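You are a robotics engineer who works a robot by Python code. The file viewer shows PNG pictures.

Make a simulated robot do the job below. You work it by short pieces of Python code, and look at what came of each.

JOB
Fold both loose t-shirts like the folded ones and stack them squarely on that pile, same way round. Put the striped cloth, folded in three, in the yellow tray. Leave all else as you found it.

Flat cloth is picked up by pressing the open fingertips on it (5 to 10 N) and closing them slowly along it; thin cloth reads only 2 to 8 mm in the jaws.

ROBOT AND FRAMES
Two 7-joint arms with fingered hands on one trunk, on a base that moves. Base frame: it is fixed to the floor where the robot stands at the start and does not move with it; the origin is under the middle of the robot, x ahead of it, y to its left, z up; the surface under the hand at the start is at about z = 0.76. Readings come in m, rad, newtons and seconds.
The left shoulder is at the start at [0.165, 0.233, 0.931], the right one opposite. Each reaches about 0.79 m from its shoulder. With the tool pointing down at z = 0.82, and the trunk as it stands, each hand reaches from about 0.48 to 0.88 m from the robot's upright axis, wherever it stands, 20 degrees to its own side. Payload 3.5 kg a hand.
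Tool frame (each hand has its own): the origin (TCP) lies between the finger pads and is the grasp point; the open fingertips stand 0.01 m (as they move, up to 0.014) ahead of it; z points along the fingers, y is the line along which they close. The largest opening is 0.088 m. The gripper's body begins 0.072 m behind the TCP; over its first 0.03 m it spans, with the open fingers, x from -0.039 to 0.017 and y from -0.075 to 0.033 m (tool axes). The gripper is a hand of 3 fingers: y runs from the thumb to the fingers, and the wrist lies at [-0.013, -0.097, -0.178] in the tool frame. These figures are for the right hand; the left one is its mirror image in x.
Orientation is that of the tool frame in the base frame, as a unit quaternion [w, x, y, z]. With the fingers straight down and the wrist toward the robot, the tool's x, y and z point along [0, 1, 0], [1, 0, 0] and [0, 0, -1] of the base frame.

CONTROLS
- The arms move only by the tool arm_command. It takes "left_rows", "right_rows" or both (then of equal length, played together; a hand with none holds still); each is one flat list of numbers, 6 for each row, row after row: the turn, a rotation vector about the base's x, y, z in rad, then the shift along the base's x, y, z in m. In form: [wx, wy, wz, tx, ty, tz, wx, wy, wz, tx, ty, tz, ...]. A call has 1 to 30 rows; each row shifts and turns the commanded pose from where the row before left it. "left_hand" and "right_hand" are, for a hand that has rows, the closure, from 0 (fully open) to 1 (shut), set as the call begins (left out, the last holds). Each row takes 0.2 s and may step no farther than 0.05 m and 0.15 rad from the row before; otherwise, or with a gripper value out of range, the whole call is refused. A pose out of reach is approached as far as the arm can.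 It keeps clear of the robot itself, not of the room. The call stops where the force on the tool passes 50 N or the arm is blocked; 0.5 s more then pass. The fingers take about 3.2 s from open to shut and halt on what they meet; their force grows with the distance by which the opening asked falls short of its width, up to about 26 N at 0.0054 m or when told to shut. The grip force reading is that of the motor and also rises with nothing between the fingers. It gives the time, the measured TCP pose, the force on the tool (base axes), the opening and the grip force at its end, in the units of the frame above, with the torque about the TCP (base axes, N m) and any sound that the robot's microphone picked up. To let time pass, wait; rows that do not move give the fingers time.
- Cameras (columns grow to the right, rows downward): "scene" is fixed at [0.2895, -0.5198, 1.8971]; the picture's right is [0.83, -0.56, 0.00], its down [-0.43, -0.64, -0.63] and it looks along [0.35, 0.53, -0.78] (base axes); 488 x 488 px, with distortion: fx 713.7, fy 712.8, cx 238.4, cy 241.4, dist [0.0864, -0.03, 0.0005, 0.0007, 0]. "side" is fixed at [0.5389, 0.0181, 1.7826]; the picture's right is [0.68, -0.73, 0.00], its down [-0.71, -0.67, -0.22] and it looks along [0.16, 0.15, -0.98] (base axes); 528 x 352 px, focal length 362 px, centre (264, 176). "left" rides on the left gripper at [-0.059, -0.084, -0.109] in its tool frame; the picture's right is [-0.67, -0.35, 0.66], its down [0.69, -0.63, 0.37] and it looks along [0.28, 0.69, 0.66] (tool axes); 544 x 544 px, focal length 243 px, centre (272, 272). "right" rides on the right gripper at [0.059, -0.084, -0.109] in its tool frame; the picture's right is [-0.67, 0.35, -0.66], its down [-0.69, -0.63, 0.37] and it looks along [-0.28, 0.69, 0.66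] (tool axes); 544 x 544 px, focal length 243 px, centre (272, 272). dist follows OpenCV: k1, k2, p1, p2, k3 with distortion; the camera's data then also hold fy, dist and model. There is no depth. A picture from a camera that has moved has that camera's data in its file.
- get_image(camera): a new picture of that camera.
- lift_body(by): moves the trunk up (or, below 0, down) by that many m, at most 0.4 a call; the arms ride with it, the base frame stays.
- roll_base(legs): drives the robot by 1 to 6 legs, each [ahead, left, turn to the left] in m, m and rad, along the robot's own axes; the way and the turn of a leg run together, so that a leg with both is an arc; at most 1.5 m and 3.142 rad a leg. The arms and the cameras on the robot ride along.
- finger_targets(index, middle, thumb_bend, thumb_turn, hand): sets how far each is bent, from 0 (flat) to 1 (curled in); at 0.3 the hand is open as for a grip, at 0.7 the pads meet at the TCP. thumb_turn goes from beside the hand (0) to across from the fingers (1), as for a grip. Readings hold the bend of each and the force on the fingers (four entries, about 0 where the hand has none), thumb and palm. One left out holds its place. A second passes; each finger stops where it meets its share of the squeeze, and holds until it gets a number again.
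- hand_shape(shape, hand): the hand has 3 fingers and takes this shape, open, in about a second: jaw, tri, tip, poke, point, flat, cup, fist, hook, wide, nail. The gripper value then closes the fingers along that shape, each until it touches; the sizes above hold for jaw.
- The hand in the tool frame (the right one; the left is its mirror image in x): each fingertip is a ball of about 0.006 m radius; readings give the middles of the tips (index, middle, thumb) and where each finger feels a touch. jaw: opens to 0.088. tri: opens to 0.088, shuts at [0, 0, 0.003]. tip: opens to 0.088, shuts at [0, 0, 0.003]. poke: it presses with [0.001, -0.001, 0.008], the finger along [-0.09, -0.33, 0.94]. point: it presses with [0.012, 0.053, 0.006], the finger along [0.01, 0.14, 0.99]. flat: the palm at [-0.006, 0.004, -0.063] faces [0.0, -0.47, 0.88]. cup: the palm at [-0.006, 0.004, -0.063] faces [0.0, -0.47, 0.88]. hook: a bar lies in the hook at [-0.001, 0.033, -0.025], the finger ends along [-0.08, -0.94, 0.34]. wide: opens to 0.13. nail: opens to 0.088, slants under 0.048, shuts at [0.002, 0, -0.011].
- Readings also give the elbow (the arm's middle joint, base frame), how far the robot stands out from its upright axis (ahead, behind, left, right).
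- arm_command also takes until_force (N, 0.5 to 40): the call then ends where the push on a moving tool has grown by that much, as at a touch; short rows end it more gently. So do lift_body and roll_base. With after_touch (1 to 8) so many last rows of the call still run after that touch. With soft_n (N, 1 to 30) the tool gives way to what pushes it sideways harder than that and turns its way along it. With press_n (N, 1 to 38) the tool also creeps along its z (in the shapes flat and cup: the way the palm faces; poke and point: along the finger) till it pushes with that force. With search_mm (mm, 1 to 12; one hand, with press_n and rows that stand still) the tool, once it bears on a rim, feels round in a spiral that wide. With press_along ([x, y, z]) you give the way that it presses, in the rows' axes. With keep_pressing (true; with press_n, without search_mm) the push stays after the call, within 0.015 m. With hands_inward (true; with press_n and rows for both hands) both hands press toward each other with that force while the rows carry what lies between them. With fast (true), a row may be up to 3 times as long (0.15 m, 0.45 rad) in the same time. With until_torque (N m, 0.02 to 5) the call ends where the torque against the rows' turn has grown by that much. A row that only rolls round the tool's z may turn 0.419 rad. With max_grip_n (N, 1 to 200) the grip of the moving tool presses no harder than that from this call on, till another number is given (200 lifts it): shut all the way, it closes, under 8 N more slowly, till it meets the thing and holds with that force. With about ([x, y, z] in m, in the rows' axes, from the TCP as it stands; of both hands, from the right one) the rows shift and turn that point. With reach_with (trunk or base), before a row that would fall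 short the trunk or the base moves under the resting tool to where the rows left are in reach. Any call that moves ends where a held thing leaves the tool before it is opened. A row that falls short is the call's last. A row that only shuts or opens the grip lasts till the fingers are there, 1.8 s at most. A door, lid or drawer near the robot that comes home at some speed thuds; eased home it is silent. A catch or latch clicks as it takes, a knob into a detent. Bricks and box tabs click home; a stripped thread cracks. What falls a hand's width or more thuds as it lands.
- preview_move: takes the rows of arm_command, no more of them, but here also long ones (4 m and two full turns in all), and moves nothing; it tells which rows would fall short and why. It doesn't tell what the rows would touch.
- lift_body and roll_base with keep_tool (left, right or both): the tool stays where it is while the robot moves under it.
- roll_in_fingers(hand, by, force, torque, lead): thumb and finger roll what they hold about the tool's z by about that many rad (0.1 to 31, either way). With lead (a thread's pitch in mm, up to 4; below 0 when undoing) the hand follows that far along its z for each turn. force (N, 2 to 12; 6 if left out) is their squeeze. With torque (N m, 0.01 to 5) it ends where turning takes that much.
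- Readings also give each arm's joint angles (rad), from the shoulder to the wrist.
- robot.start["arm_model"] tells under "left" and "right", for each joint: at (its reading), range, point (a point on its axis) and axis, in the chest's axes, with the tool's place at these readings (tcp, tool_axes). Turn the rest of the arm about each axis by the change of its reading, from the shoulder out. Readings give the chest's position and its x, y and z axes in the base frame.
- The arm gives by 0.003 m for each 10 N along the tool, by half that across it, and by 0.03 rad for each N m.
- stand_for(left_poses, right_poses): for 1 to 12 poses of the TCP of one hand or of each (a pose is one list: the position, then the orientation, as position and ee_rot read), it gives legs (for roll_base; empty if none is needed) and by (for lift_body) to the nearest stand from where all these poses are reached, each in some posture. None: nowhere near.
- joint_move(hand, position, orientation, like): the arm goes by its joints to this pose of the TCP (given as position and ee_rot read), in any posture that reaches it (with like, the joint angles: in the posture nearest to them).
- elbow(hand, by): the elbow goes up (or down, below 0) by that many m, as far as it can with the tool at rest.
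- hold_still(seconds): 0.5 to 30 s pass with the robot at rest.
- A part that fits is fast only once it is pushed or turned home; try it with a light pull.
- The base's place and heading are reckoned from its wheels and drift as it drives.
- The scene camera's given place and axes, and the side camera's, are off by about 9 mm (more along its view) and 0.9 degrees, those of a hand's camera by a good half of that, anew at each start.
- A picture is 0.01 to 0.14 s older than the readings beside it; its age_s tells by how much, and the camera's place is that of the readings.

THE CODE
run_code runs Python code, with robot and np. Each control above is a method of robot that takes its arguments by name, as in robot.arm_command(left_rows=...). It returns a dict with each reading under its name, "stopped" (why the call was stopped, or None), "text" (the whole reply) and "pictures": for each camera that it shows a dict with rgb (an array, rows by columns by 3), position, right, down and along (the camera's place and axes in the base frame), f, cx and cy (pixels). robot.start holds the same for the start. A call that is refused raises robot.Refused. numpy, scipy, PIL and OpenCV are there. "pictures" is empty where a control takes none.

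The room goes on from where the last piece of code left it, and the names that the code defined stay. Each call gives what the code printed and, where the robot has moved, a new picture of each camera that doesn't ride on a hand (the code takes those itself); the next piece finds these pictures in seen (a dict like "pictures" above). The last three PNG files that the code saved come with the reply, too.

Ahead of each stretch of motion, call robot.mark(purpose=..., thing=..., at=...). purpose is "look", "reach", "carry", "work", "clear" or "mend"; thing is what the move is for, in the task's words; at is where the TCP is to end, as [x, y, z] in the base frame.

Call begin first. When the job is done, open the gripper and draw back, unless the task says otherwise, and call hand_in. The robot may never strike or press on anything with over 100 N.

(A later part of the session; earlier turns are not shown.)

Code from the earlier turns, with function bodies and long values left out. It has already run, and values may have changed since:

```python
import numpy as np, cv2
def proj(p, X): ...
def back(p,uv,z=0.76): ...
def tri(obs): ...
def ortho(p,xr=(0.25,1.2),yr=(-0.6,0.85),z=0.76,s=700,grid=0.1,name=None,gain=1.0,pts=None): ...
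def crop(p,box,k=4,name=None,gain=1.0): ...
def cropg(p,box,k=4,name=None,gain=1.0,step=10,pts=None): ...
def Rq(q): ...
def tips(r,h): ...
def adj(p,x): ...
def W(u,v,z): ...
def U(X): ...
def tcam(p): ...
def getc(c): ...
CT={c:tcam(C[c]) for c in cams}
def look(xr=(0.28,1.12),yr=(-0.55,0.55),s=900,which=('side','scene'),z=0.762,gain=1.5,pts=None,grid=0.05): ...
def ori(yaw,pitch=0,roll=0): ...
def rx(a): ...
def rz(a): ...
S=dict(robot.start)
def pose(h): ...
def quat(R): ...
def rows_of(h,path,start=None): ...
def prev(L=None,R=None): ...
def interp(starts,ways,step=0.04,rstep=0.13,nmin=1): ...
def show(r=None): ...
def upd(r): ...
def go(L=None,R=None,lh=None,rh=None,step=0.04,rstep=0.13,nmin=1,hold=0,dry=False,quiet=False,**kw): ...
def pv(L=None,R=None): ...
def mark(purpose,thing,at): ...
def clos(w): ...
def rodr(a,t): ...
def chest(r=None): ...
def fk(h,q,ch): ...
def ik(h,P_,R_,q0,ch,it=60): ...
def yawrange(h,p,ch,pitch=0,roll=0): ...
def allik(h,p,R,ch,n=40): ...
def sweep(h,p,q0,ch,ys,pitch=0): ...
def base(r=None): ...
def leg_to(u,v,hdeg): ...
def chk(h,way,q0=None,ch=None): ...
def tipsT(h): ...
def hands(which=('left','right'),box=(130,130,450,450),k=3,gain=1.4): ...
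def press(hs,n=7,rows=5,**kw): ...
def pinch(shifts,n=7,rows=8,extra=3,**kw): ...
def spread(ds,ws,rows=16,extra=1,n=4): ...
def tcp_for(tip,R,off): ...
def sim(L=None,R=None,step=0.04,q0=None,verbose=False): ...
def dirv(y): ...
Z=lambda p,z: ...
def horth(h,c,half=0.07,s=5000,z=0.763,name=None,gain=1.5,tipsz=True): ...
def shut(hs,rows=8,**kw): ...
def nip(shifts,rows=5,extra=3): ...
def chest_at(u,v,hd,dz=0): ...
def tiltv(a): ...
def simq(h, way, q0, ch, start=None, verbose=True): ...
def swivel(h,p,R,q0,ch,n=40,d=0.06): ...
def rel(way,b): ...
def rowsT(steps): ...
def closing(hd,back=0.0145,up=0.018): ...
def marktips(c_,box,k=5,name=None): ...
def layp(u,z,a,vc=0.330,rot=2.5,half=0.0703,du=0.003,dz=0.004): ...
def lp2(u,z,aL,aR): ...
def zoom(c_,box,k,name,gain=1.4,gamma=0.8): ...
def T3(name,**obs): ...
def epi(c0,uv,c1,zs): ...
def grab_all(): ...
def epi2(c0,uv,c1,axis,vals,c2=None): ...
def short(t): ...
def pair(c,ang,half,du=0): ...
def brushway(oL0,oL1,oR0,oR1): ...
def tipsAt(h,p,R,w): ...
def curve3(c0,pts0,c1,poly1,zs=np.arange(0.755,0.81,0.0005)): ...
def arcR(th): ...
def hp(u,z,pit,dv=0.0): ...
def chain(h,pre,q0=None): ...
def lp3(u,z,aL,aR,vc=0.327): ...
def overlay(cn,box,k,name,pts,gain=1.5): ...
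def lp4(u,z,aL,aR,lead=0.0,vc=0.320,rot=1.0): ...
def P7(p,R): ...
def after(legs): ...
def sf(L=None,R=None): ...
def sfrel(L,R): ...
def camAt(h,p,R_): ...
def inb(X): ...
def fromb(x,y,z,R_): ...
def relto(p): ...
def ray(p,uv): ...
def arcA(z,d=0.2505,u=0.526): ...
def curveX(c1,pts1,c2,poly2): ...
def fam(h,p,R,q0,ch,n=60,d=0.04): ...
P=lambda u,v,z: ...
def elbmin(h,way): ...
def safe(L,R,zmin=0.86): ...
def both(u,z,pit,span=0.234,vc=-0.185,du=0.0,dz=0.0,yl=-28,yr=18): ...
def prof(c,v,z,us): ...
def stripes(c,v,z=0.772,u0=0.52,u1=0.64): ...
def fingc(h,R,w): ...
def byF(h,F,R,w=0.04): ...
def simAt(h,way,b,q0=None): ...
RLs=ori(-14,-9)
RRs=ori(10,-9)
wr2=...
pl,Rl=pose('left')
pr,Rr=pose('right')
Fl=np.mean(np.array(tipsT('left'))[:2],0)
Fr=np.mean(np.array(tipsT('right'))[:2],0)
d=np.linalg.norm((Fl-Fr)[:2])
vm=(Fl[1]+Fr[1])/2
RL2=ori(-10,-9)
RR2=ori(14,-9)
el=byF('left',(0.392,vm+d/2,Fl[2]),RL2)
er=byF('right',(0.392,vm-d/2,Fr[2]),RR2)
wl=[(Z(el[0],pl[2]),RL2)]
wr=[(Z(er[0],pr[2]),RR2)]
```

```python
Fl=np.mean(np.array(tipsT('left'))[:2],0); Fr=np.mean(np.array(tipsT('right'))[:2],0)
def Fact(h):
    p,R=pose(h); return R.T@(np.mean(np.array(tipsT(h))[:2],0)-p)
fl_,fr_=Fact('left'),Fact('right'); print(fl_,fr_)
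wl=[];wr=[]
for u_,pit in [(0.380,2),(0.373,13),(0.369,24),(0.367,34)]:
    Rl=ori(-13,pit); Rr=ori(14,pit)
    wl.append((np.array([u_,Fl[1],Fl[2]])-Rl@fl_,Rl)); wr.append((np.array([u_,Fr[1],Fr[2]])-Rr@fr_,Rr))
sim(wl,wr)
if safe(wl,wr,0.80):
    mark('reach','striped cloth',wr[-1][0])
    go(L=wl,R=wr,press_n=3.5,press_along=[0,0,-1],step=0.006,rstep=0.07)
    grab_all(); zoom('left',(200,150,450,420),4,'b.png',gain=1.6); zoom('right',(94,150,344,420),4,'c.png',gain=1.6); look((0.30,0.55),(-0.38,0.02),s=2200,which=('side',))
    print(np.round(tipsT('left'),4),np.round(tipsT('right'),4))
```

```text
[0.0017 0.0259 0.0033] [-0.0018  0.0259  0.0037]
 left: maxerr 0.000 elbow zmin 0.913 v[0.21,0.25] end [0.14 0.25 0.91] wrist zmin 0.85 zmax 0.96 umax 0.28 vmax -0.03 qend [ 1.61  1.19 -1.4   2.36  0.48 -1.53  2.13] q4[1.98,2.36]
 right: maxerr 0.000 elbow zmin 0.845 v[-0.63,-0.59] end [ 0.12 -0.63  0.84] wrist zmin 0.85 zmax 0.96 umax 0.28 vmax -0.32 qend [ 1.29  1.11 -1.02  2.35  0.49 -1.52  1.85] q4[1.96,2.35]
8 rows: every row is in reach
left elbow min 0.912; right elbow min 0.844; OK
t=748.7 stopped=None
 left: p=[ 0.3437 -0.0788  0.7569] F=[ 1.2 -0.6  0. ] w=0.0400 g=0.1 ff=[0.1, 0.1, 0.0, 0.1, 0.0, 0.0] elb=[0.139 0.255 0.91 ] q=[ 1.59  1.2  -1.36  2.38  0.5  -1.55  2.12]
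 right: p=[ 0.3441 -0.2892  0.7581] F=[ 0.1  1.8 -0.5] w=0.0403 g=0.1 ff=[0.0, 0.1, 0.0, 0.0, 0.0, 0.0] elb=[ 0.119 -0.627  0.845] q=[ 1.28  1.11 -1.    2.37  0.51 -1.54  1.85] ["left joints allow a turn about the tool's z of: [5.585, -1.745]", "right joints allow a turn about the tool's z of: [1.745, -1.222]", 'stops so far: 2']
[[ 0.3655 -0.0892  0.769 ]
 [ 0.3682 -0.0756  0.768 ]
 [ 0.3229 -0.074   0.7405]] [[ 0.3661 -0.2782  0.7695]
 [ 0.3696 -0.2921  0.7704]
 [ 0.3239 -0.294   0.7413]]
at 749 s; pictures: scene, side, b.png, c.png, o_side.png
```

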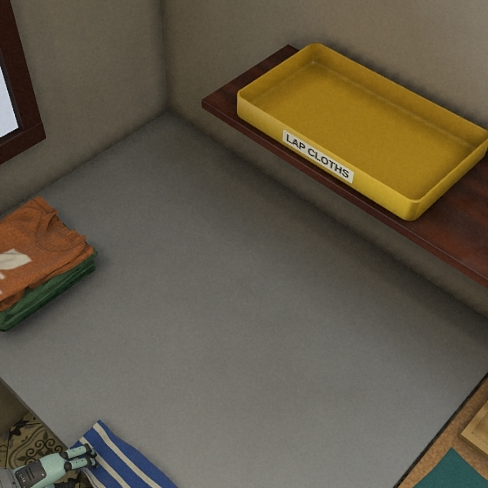

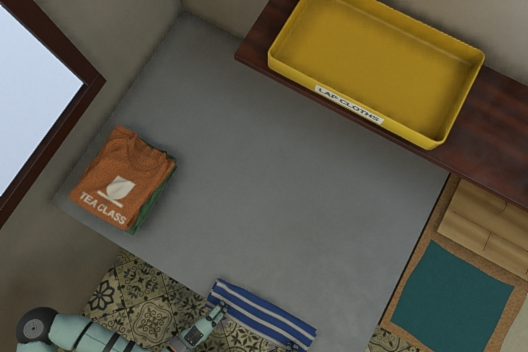

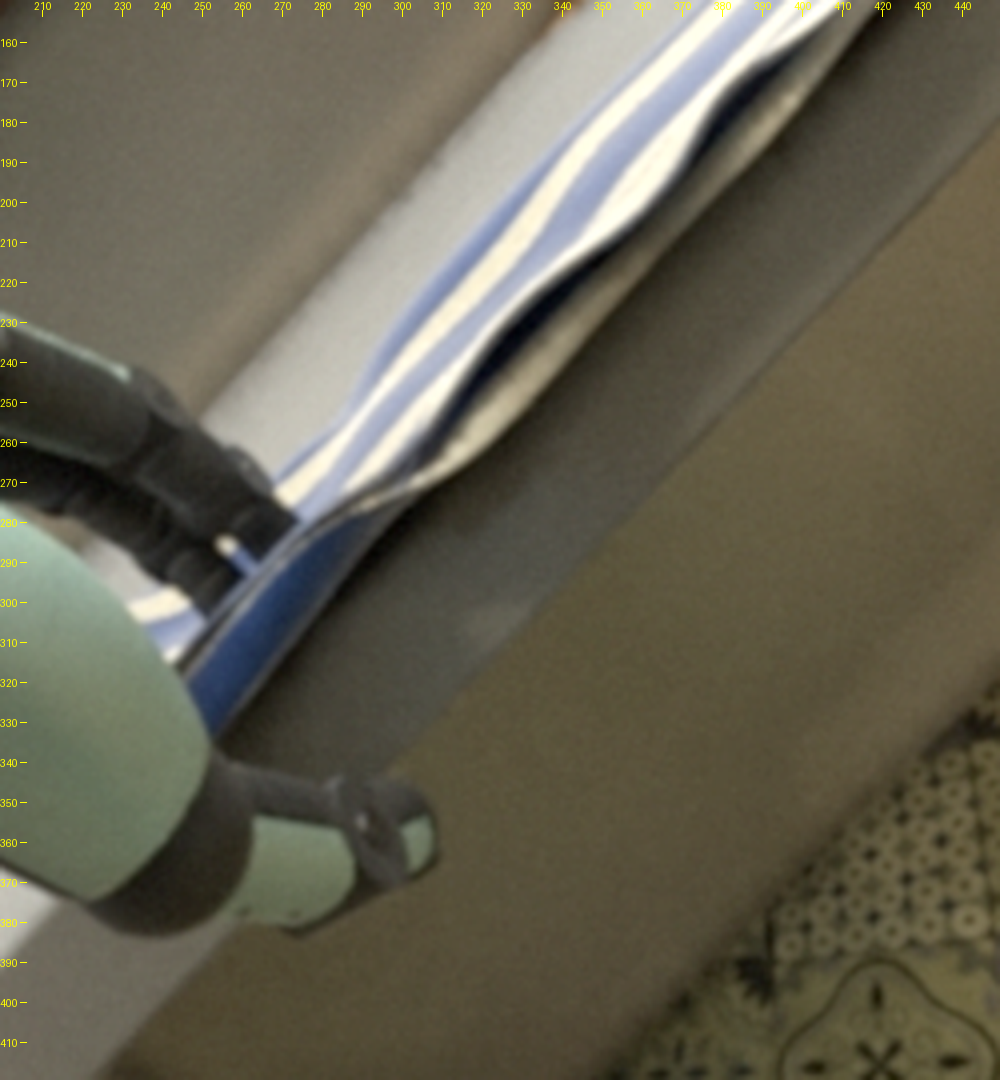

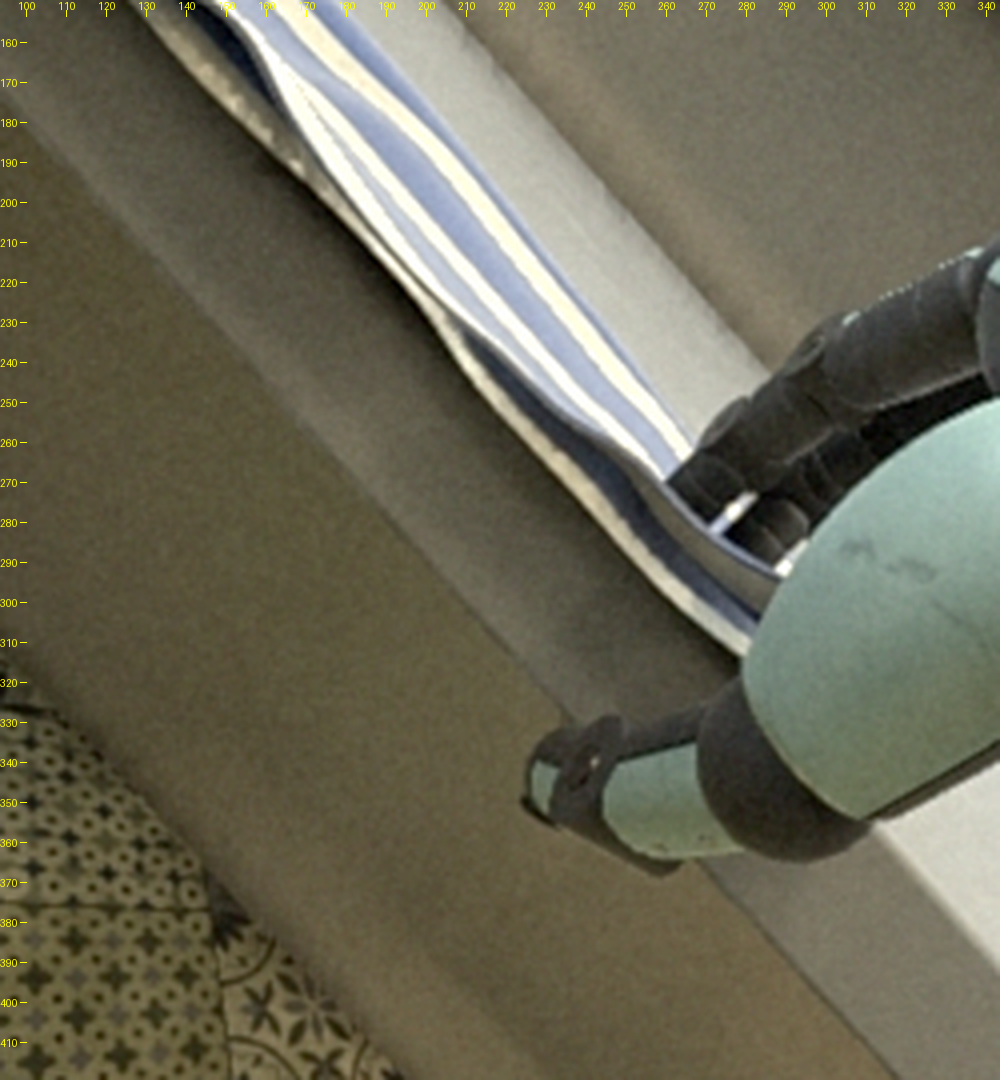

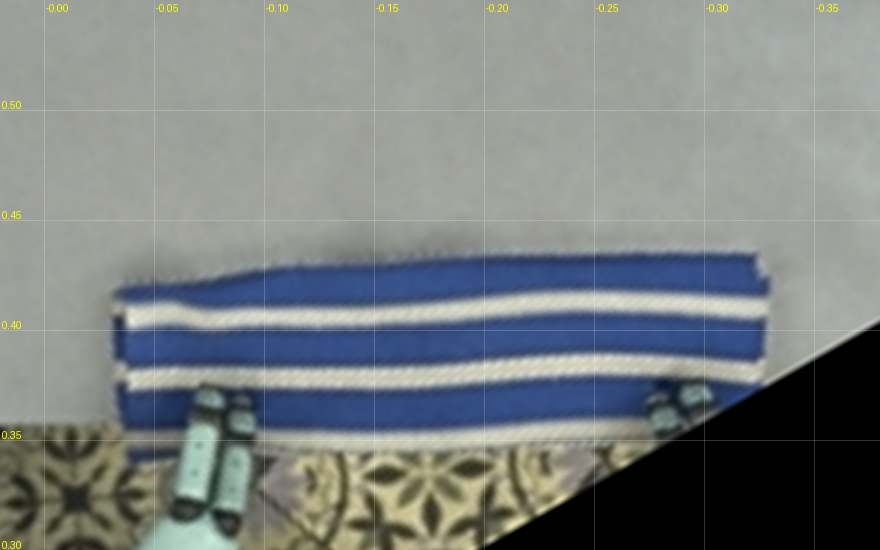

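```python
pl,Rl=pose('left'); pr,Rr=pose('right')
Fl=np.mean(np.array(tipsT('left'))[:2],0); Fr=np.mean(np.array(tipsT('right'))[:2],0)
def at(p,F,u,z): return p+np.array([u-F[0],0,z-F[2]])
wl=[(at(pl,Fl,0.370,0.777),Rl),(at(pl,Fl,0.377,0.776),Rl),(at(pl,Fl,0.377,0.7675),Rl)]
wr=[(at(pr,Fr,0.373,0.779),Rr),(at(pr,Fr,0.383,0.777),Rr),(at(pr,Fr,0.383,0.7675),Rr)]
go(L=wl,R=wr,step=0.005,hold=2)
print(np.round(tipsT('left'),4),np.round(tipsT('right'),4))
```

```text
t=750.7 stopped=None
 left: p=[ 0.3534 -0.0785  0.7559] F=[ 0.1 -0.9  3.2] w=0.0405 g=0.0 ff=[0.1, 0.1, 0.0, 0.0, 0.1, 0.1] elb=[0.14  0.254 0.909] q=[ 1.59  1.19 -1.35  2.34  0.49 -1.51  2.09]
 right: p=[ 0.3587 -0.289   0.7564] F=[0.3 0.3 2.1] w=0.0407 g=0.1 ff=[0.0, 0.0, 0.0, 0.0, 0.1, 0.0] elb=[ 0.122 -0.625  0.844] q=[ 1.29  1.1  -0.99  2.31  0.5  -1.49  1.81] ["left joints allow a turn about the tool's z of: [5.585, -1.745]", "right joints allow a turn about the tool's z of: [1.745, -1.222]", 'stops so far: 2']
[[ 0.3752 -0.0889  0.768 ]
 [ 0.3779 -0.0753  0.767 ]
 [ 0.3327 -0.0737  0.7395]] [[ 0.3807 -0.278   0.7678]
 [ 0.3842 -0.2919  0.7687]
 [ 0.3386 -0.2939  0.7396]]
at 751 s; pictures: scene, side
```

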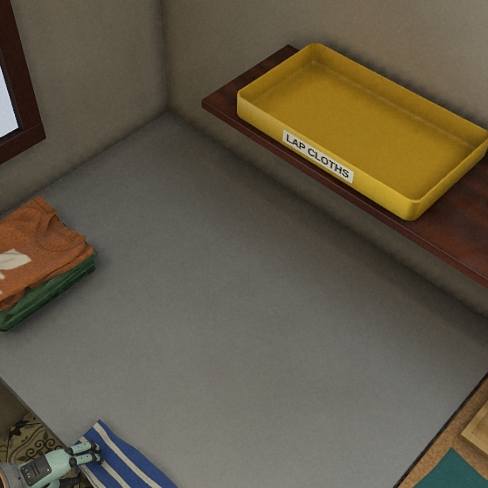

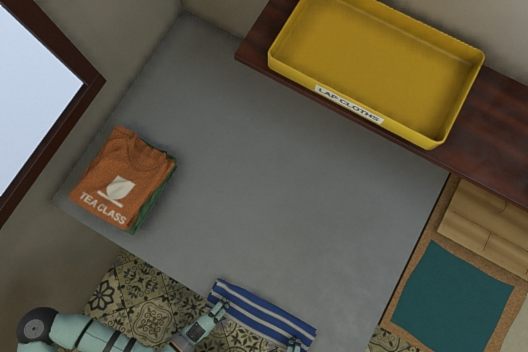

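```python
pl,Rl=pose('left'); pr,Rr=pose('right')
Fl=np.mean(np.array(tipsT('left'))[:2],0); Fr=np.mean(np.array(tipsT('right'))[:2],0)
go(L=[(at(pl,Fl,0.365,Fl[2]),Rl)],R=[(at(pr,Fr,0.365,Fr[2]-0.0003),Rr)],step=0.004,quiet=True)
pl,Rl=pose('left'); pr,Rr=pose('right')
go(L=[(pl+0.0125*Rl[:,1],Rl)],R=[(pr+0.0125*Rr[:,1],Rr)],lh=clos(0.015),rh=clos(0.015),nmin=4)
grab_all(); zoom('left',(200,200,400,400),4,'b.png',gain=1.9); zoom('right',(144,200,344,400),4,'c.png',gain=1.9); look((0.30,0.55),(-0.38,0.02),s=2200,which=('side',))
print(np.round(tipsT('left'),4),np.round(tipsT('right'),4))
```

```text
t=753.4 stopped=None
 left: p=[ 0.3524 -0.0808  0.7631] F=[ 0.2 -0.7  3.6] w=0.0167 g=11.6 ff=[0.0, 0.1, 0.0, 0.0, 0.1, 0.0] elb=[0.142 0.252 0.915] q=[ 1.62  1.19 -1.36  2.35  0.52 -1.52  2.1 ]
 right: p=[ 0.3506 -0.2862  0.7637] F=[-2.1  1.5  5.4] w=0.0167 g=13.5 ff=[0.1, 0.0, 0.0, 0.1, 0.0, 0.0] elb=[ 0.124 -0.624  0.848] q=[ 1.31  1.1  -1.    2.35  0.52 -1.53  1.84] ["left joints allow a turn about the tool's z of: [5.585, -1.745]", "right joints allow a turn about the tool's z of: [1.745, -1.222]", 'stops so far: 2']
[[ 0.361  -0.0876  0.7673]
 [ 0.366  -0.0746  0.7685]
 [ 0.3459 -0.0798  0.7588]] [[ 0.3584 -0.2801  0.7676]
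 [ 0.3647 -0.293   0.7699]
 [ 0.3466 -0.2861  0.763 ]]
at 754 s; pictures: scene, side, b.png, c.png, o_side.png
```

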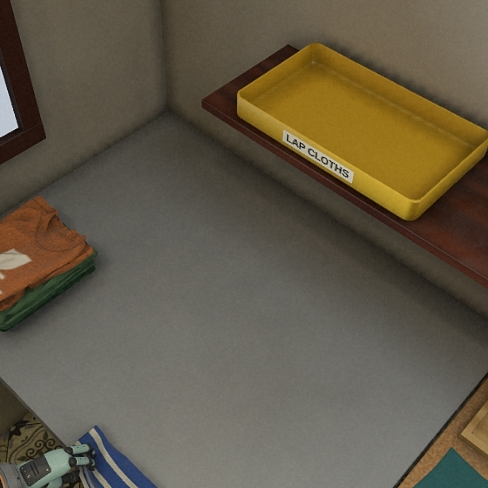

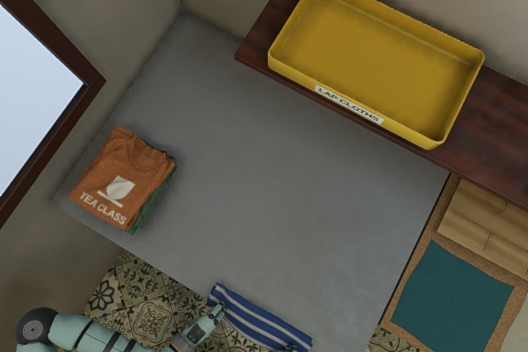

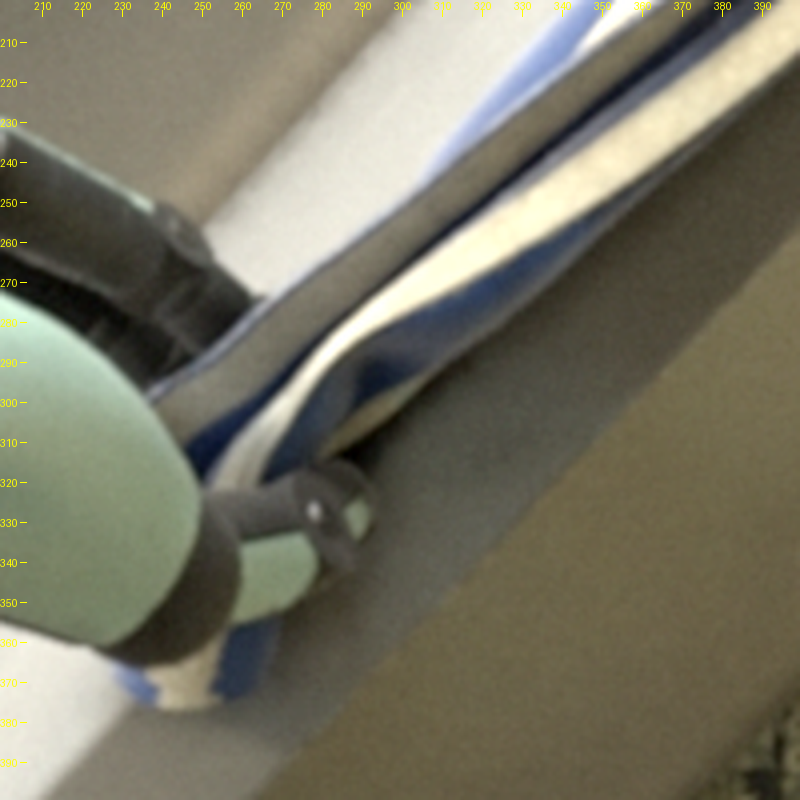

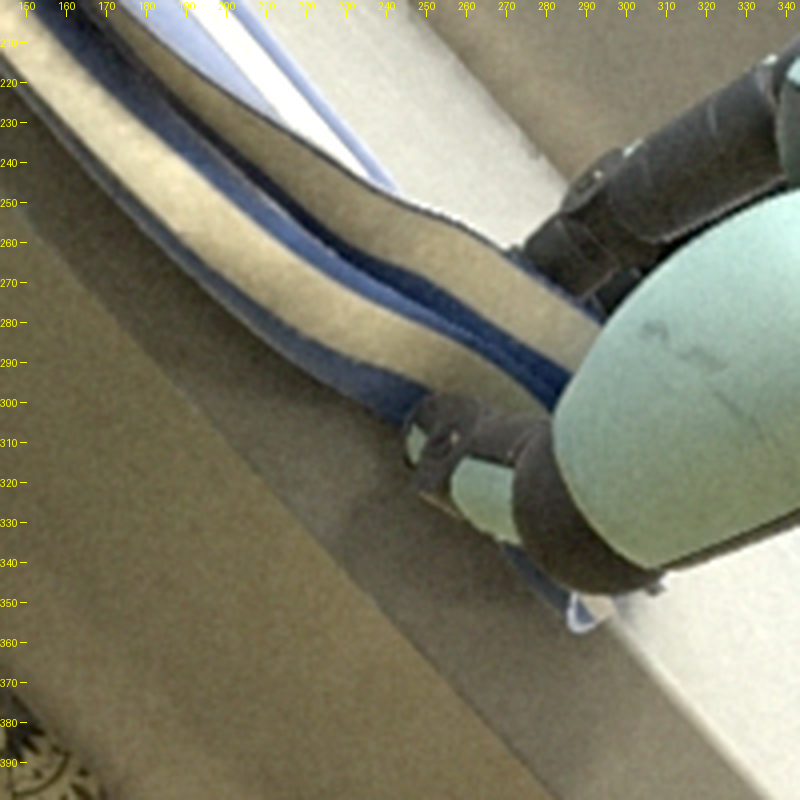

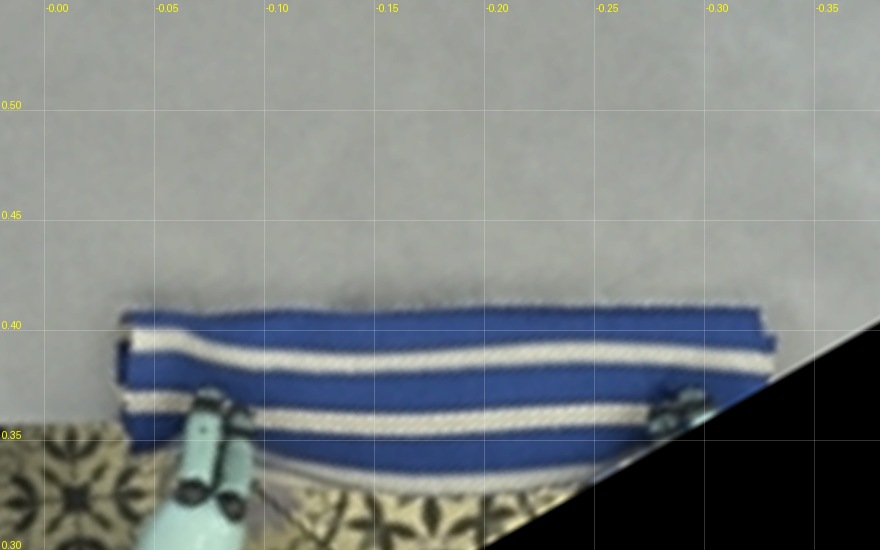

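```python
pl,Rl=pose('left'); pr,Rr=pose('right')
dv=np.array([-0.001,0,0.010])
go(L=[(pl+dv,Rl)],R=[(pr+dv,Rr)],lh=1.0,rh=1.0,nmin=4,hold=3,max_grip_n=14)
grab_all(); zoom('left',(200,200,400,400),4,'b.png',gain=1.9); zoom('right',(144,200,344,400),4,'c.png',gain=1.9); zoom('side',(190,260,330,352),7,'a.png',gain=1.6)
print(S['left_fingertips'],S['right_fingertips'])
```

```text
t=757.1 stopped=None
 left: p=[ 0.353  -0.0814  0.7716] F=[-0.7 -1.2 -0.5] w=0.0064 g=14.0 ff=[0.1, 0.0, 0.1, 0.0, 0.1, 0.1] elb=[0.142 0.252 0.92 ] q=[ 1.63  1.2  -1.34  2.36  0.56 -1.52  2.09]
 right: p=[ 0.3511 -0.2857  0.7716] F=[-1.6  1.3  0.9] w=0.0064 g=13.8 ff=[0.0, 0.1, 0.0, 0.0, 0.0, 0.0] elb=[ 0.125 -0.623  0.852] q=[ 1.32  1.1  -0.98  2.35  0.56 -1.54  1.83] ["left joints allow a turn about the tool's z of: [5.585, -1.745]", "right joints allow a turn about the tool's z of: [1.745, -1.047]", 'stops so far: 2']
[[-0.0057, 0.0086, 0.0026], [0.0093, 0.0077, 0.0024], [-0.0011, -0.0049, 0.0007]] [[0.0066, 0.0062, 0.0019], [-0.0105, 0.0054, 0.0025], [0.0008, -0.0045, 0.0018]]
at 757 s; pictures: scene, side, b.png, c.png, a.png
```

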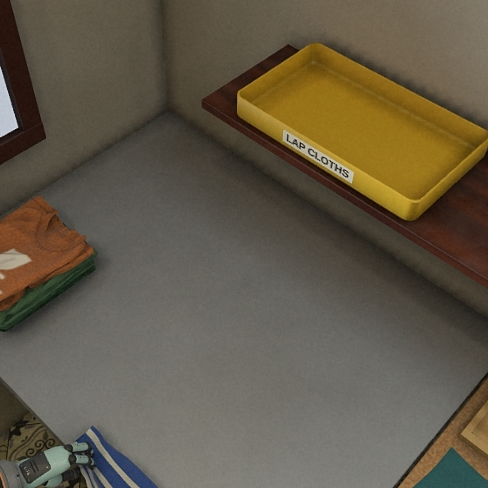

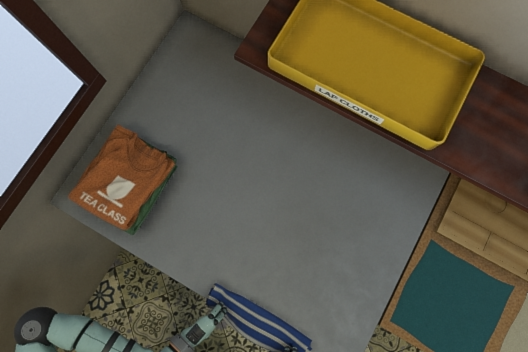

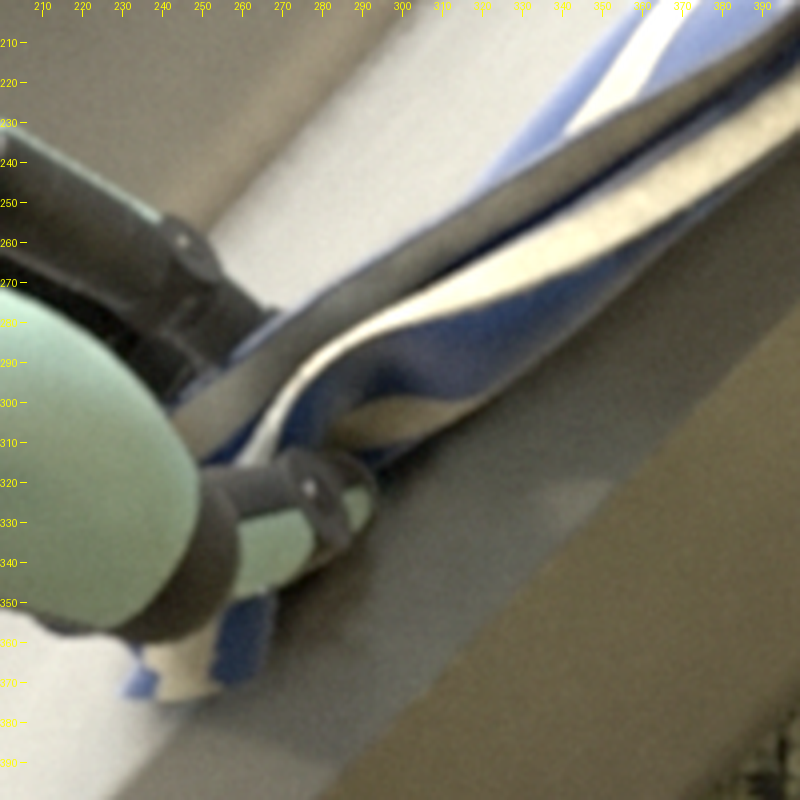

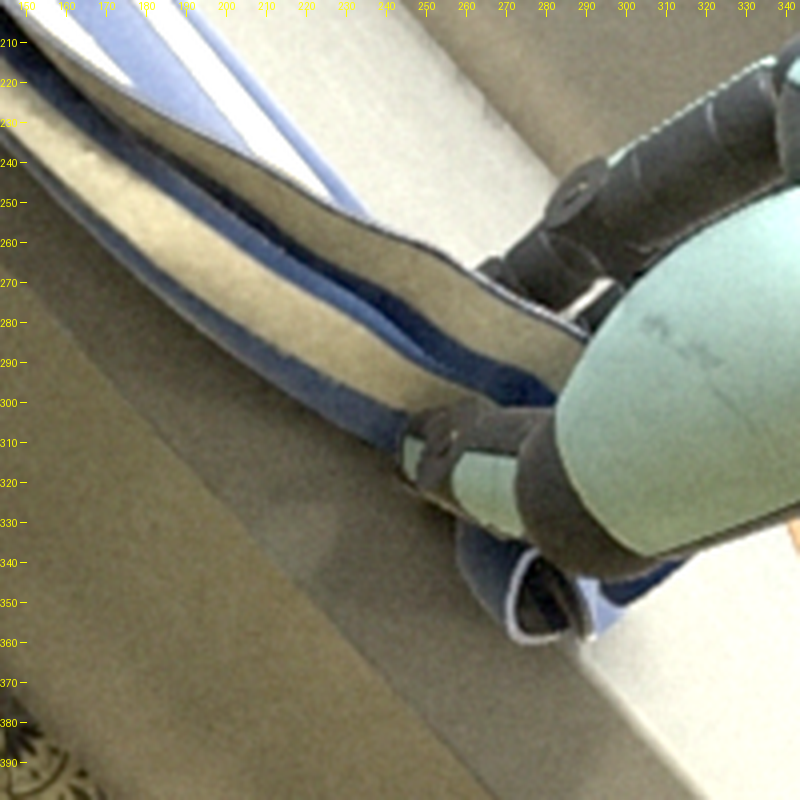

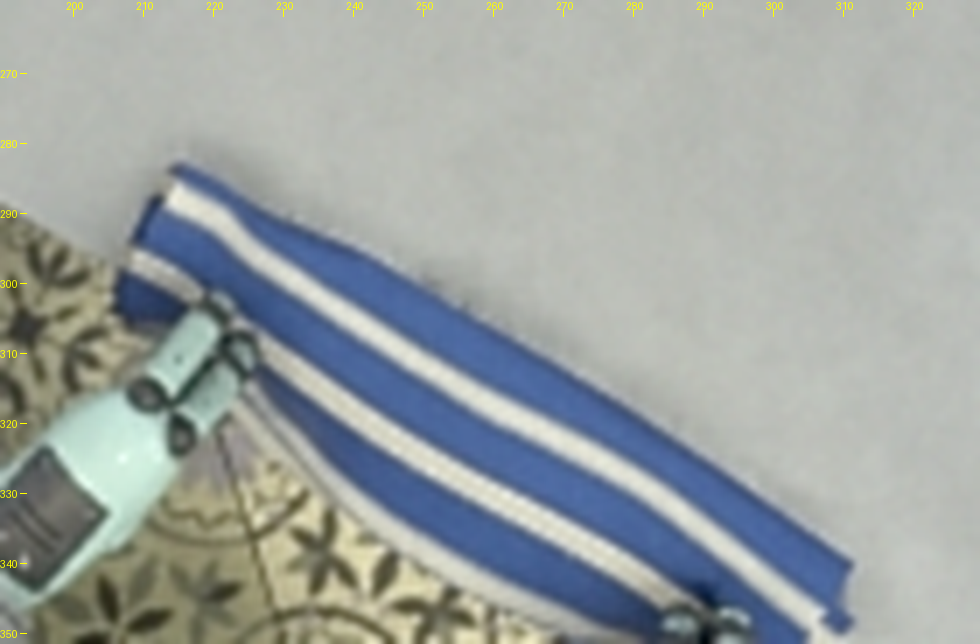

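```python
def two(u,z,pit,vc=-0.1837,span=0.2035,yaw=13): return ((u,vc+span/2,z),ori(-yaw,pit)),((u,vc-span/2,z),ori(yaw,pit))
W_=[two(0.375,0.80,35),two(0.415,0.87,38),two(0.44,0.97,42),two(0.45,1.10,45),two(0.45,1.235,48)]
wl=[w[0] for w in W_]; wr=[w[1] for w in W_]
sim(wl,wr)
if safe(wl,wr,0.80):
    mark('carry','striped cloth',wr[-1][0])
    go(L=wl,R=wr,step=0.025)
    grab_all(); zoom('left',(150,0,544,450),2,'b.png',gain=1.5); zoom('right',(0,0,394,450),2,'c.png',gain=1.5)
```

```text
left: maxerr 0.000 elbow zmin 0.934 v[0.17,0.25] end [0.14 0.17 1.11] wrist zmin 0.89 zmax 1.28 umax 0.26 vmax -0.03 qend [ 2.49  1.07 -1.1   1.42  1.36 -1.27  1.18] q4[1.42,2.28]
 right: maxerr 0.000 elbow zmin 0.865 v[-0.62,-0.52] end [ 0.17 -0.52  1.08] wrist zmin 0.89 zmax 1.28 umax 0.26 vmax -0.34 qend [ 2.3   0.95 -0.75  1.4   1.27 -1.47  1.13] q4[1.40,2.27]
15 rows: every row is in reach
left elbow min 0.921; right elbow min 0.853; OK
t=762.1 stopped=None
 left: p=[ 0.4504 -0.0821  1.2352] F=[-0.8 -0.4 -0.4] w=0.0064 g=13.9 ff=[0.1, 0.0, 0.0, 0.0, 0.0, 0.1] elb=[0.139 0.171 1.111] q=[ 2.49  1.07 -1.07  1.42  1.37 -1.3   1.18]
 right: p=[ 0.4508 -0.2855  1.2347] F=[ 0.2  0.6 -0.1] w=0.0057 g=14.1 ff=[0.0, 0.0, 0.0, 0.0, 0.1, 0.0] elb=[ 0.17  -0.521  1.076] q=[ 2.31  0.95 -0.73  1.41  1.28 -1.5   1.13] ["left joints allow a turn about the tool's z of: [1.396, -1.571]", "right joints allow a turn about the tool's z of: [1.571, -1.396]", 'stops so far: 2']
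at 762 s; pictures: scene, side, b.png, c.png
```

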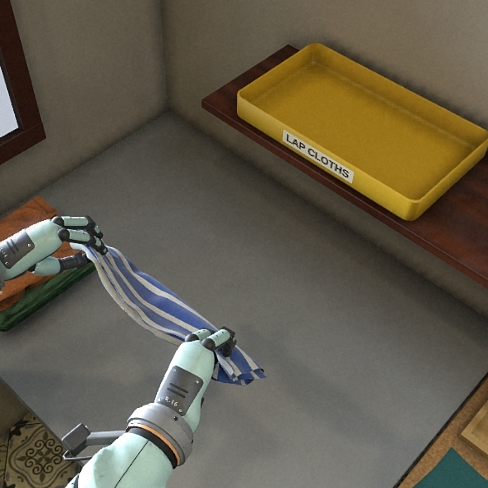

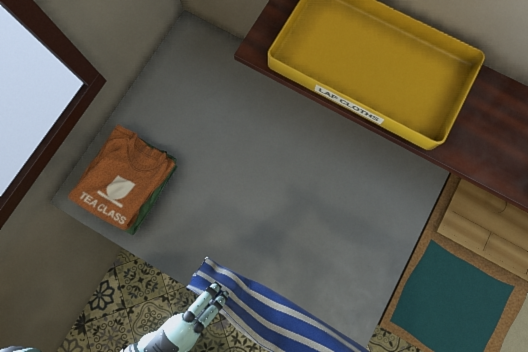

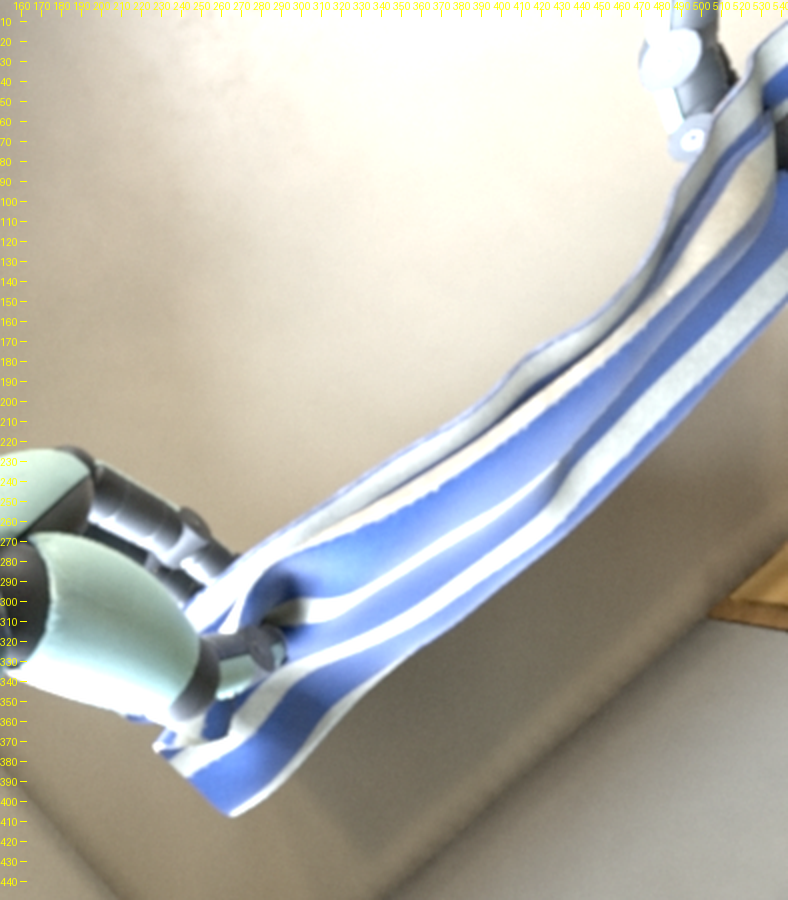

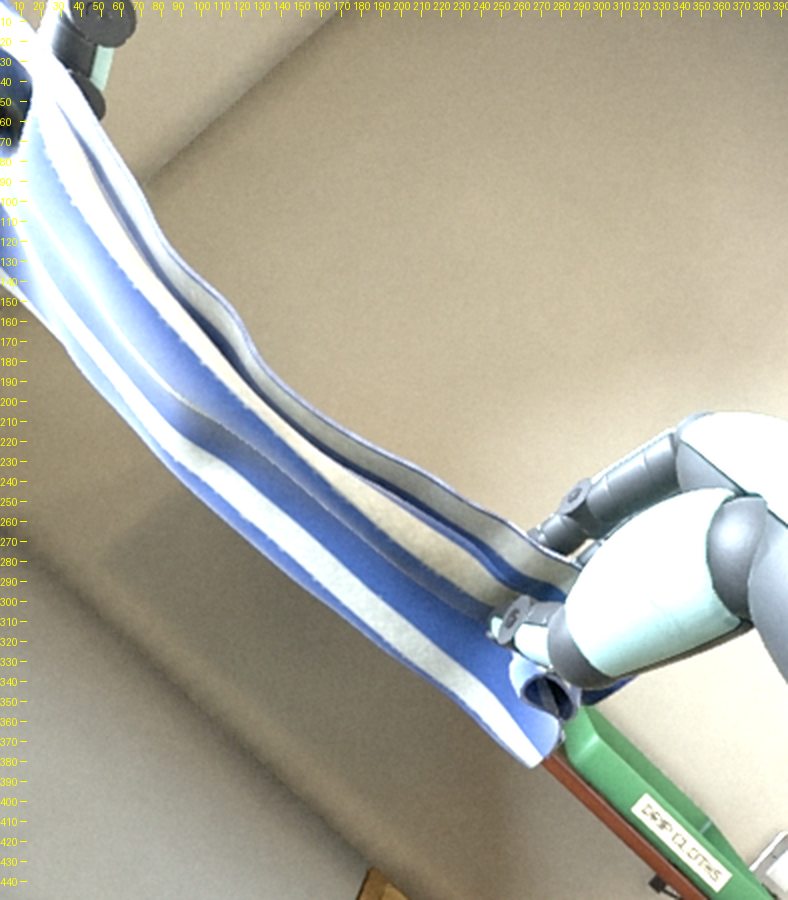

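```python
p,R=pose('right'); c=CT['right']; cp=R.T@(c['position']-p)
def sph(a,b,x0=0.0):
    d1=R.T@ray(c,a); d2=R.T@ray(c,b); m=(d1+d2)/np.linalg.norm(d1+d2); t=(x0-cp[0])/m[0]; X=cp+t*m; r=t*np.sin(np.arccos(d1@d2)/2); return np.round(X,4),round(r,4)
print(cp)
for a,b in [((248,303),(248,320)),((262,303),(258,328)),((276,303),(272,334)),((292,275),(298,344)),((315,255),(335,334)),((345,245),(365,318))]: print(sph(a,b))
print(S['right_fingertips'])
zoom('scene',(225,30,488,235),4,'a.png',gain=1.3); zoom('side',(255,0,495,160),4,'b.png',gain=1.3); zoom('right',(230,220,400,390),6,'c.png',gain=1.0)
for bu in (0.09,0.10):
  for pit,z in [(25,1.155),(30,1.16),(35,1.165),(40,1.175),(45,1.185),(45,1.23),(55,1.23)]:
    ch=chest_at(bu,-0.108,0.0); q=np.array(S['right_joint angles']); best=None
    for u in np.arange(0.80,1.0,0.003):
        P_=np.array([u,-0.21,z]); r=ik('right',P_,ori(13,pit),q,ch); q1=np.array(r[0]); o=fk('right',q1,ch)
        if np.linalg.norm(o[0]-P_)>0.001 or q1[3]<0.2: break
        q=q1; best=u
    print(bu,pit,z,'umax %.3f'%best,np.round(q,2))
```

```text
[ 0.0484 -0.0804 -0.1059]
(array([0.    , 0.0002, 0.0094]), np.float64(0.005))
(array([ 0.    , -0.0083, -0.0076]), np.float64(0.0066))
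(array([ 0.    , -0.0148, -0.0223]), np.float64(0.0072))
(array([ 0.    , -0.0133, -0.0354]), np.float64(0.0149))
(array([ 0.    , -0.0105, -0.0512]), np.float64(0.0161))
(array([ 0.    , -0.0096, -0.0648]), np.float64(0.0137))
[[0.0066, 0.0062, 0.0019], [-0.0088, 0.0053, 0.0018], [-0.0001, -0.005, 0.0011]]
0.09 25 1.155 umax 0.890 [ 2.52  0.52 -0.81  0.27  1.45 -1.34  0.45]
0.09 30 1.16 umax 0.905 [ 2.48  0.54 -0.79  0.33  1.38 -1.24  0.45]
0.09 35 1.165 umax 0.920 [ 2.45  0.54 -0.77  0.34  1.32 -1.11  0.41]
0.09 40 1.175 umax 0.932 [ 2.45  0.52 -0.76  0.29  1.27 -0.98  0.34]
0.09 45 1.185 umax 0.941 [ 2.43  0.53 -0.76  0.32  1.22 -0.87  0.33]
0.09 45 1.23 umax 0.911 [ 2.5   0.56 -0.75  0.37  1.23 -0.99  0.4 ]
0.09 55 1.23 umax 0.941 [ 2.44  0.55 -0.76  0.35  1.13 -0.7   0.33]
0.1 25 1.155 umax 0.899 [ 2.5   0.54 -0.8   0.33  1.45 -1.36  0.49]
0.1 30 1.16 umax 0.914 [ 2.46  0.55 -0.79  0.37  1.38 -1.25  0.47]
0.1 35 1.165 umax 0.932 [ 2.49  0.49 -0.76  0.2   1.33 -1.07  0.32]
0.1 40 1.175 umax 0.941 [ 2.44  0.54 -0.76  0.34  1.26 -0.99  0.37]
0.1 45 1.185 umax 0.950 [ 2.42  0.55 -0.76  0.36  1.21 -0.88  0.36]
0.1 45 1.23 umax 0.923 [ 2.53  0.53 -0.75  0.29  1.24 -0.97  0.34]
0.1 55 1.23 umax 0.953 [ 2.47  0.51 -0.75  0.26  1.16 -0.67  0.24]
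at 762 s; pictures: a.png, b.png, c.png
```

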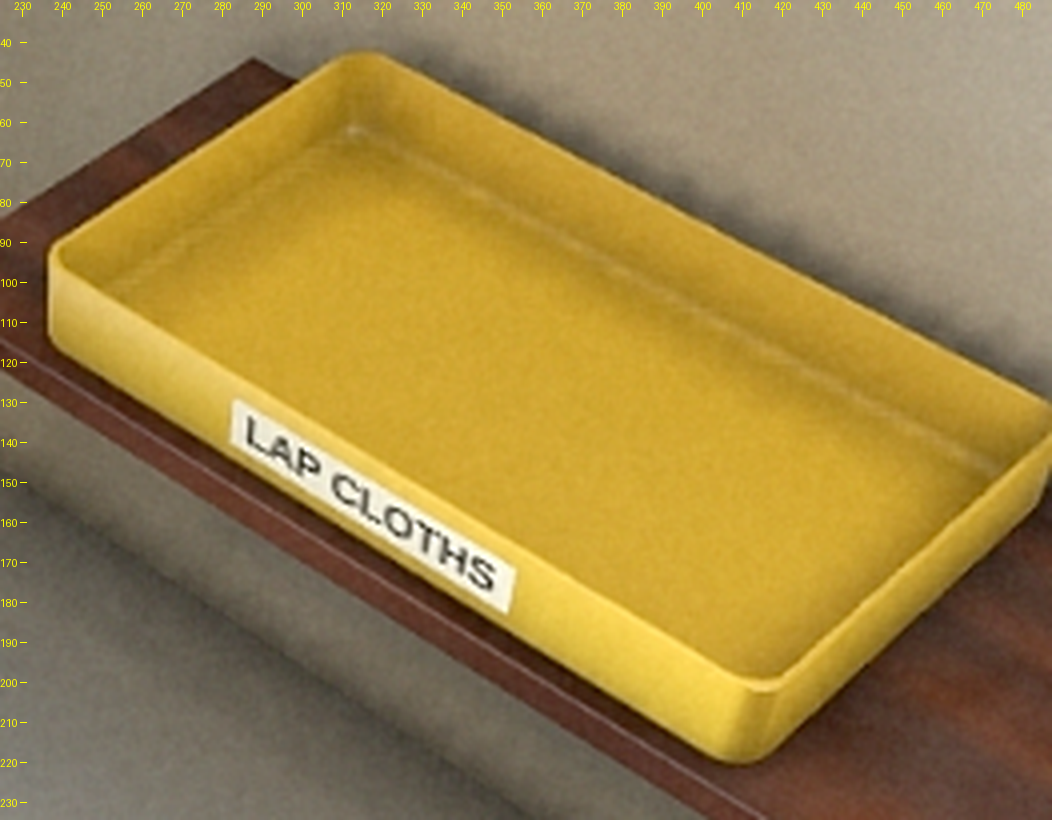

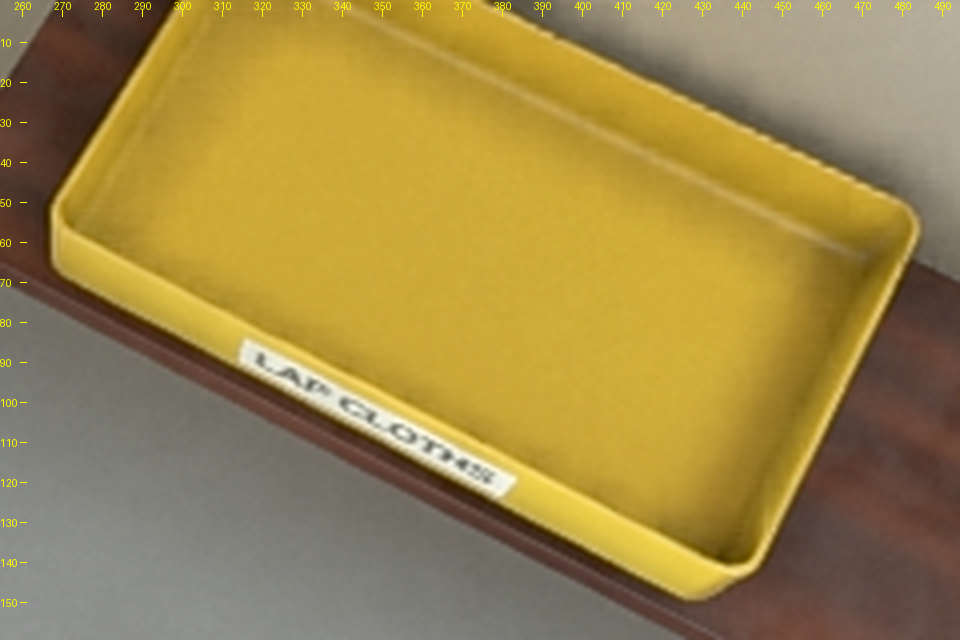

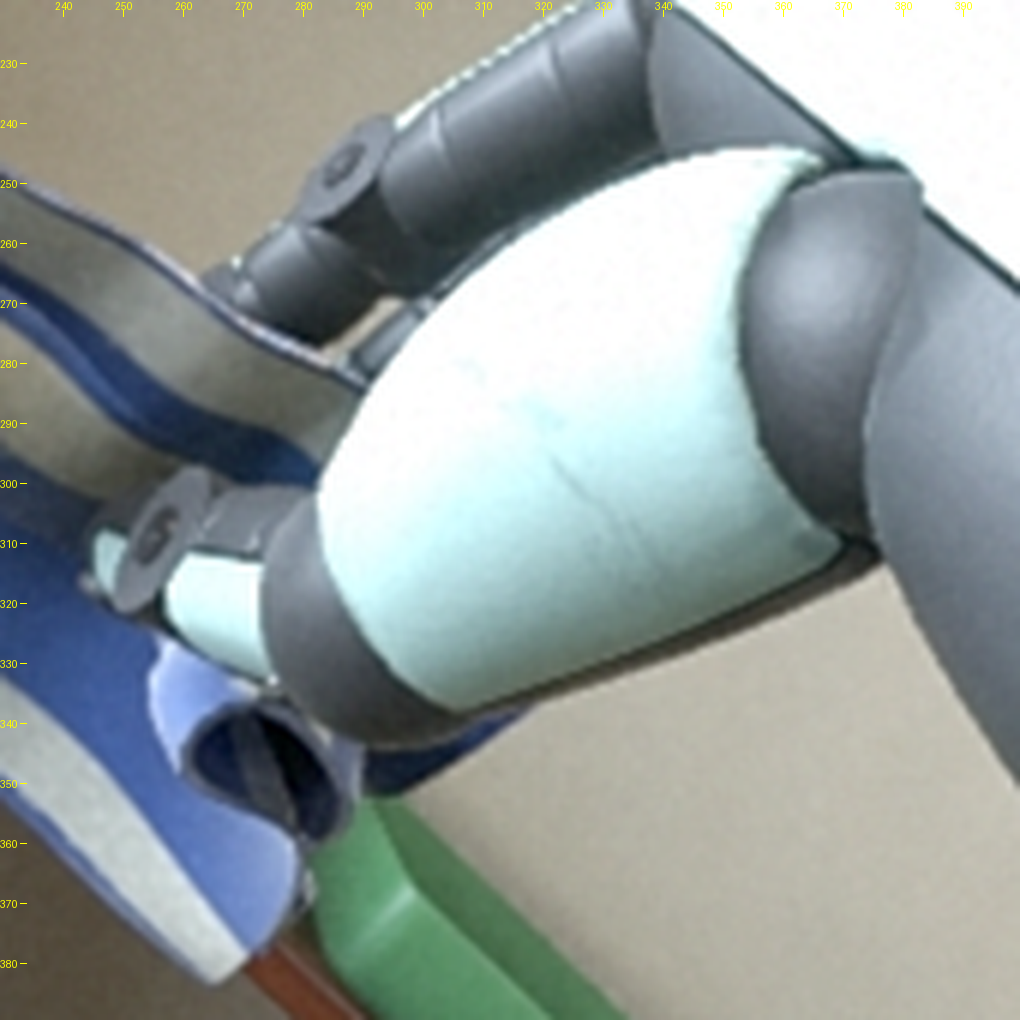

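```python
mark('carry','striped cloth',(0.78,-0.212,1.235))
upd(robot.roll_base(legs=[leg_to(0.088,-0.113,0.0)])); show(); print(base())
grab_all(); zoom('left',(150,100,544,544),2,'b.png',gain=1.2); zoom('right',(0,100,394,544),2,'c.png',gain=1.2); zoom('scene',(160,20,488,300),3,'a.png',gain=1.3)
```

```text
t=764.7 stopped=None
 left: p=[ 0.7807 -0.0232  1.2368] F=[ 0.3 -0.6 -0.5] w=0.0064 g=14.1 ff=[0.0, 0.1, 0.0, 0.1, 0.0, 0.1] elb=[0.475 0.235 1.111] q=[ 2.49  1.08 -1.07  1.43  1.37 -1.31  1.19]
 right: p=[ 0.7782 -0.2269  1.2364] F=[ 0.7  0.5 -1.2] w=0.0057 g=13.6 ff=[0.0, 0.0, 0.0, 0.1, 0.0, 0.1] elb=[ 0.496 -0.458  1.077] q=[ 2.31  0.96 -0.73  1.42  1.28 -1.5   1.13] ['stops so far: 2']
(np.float64(0.08844107272866274), np.float64(-0.11873144762279025), np.float64(-0.7022242866349708))
at 765 s; pictures: scene, side, b.png, c.png, a.png
```

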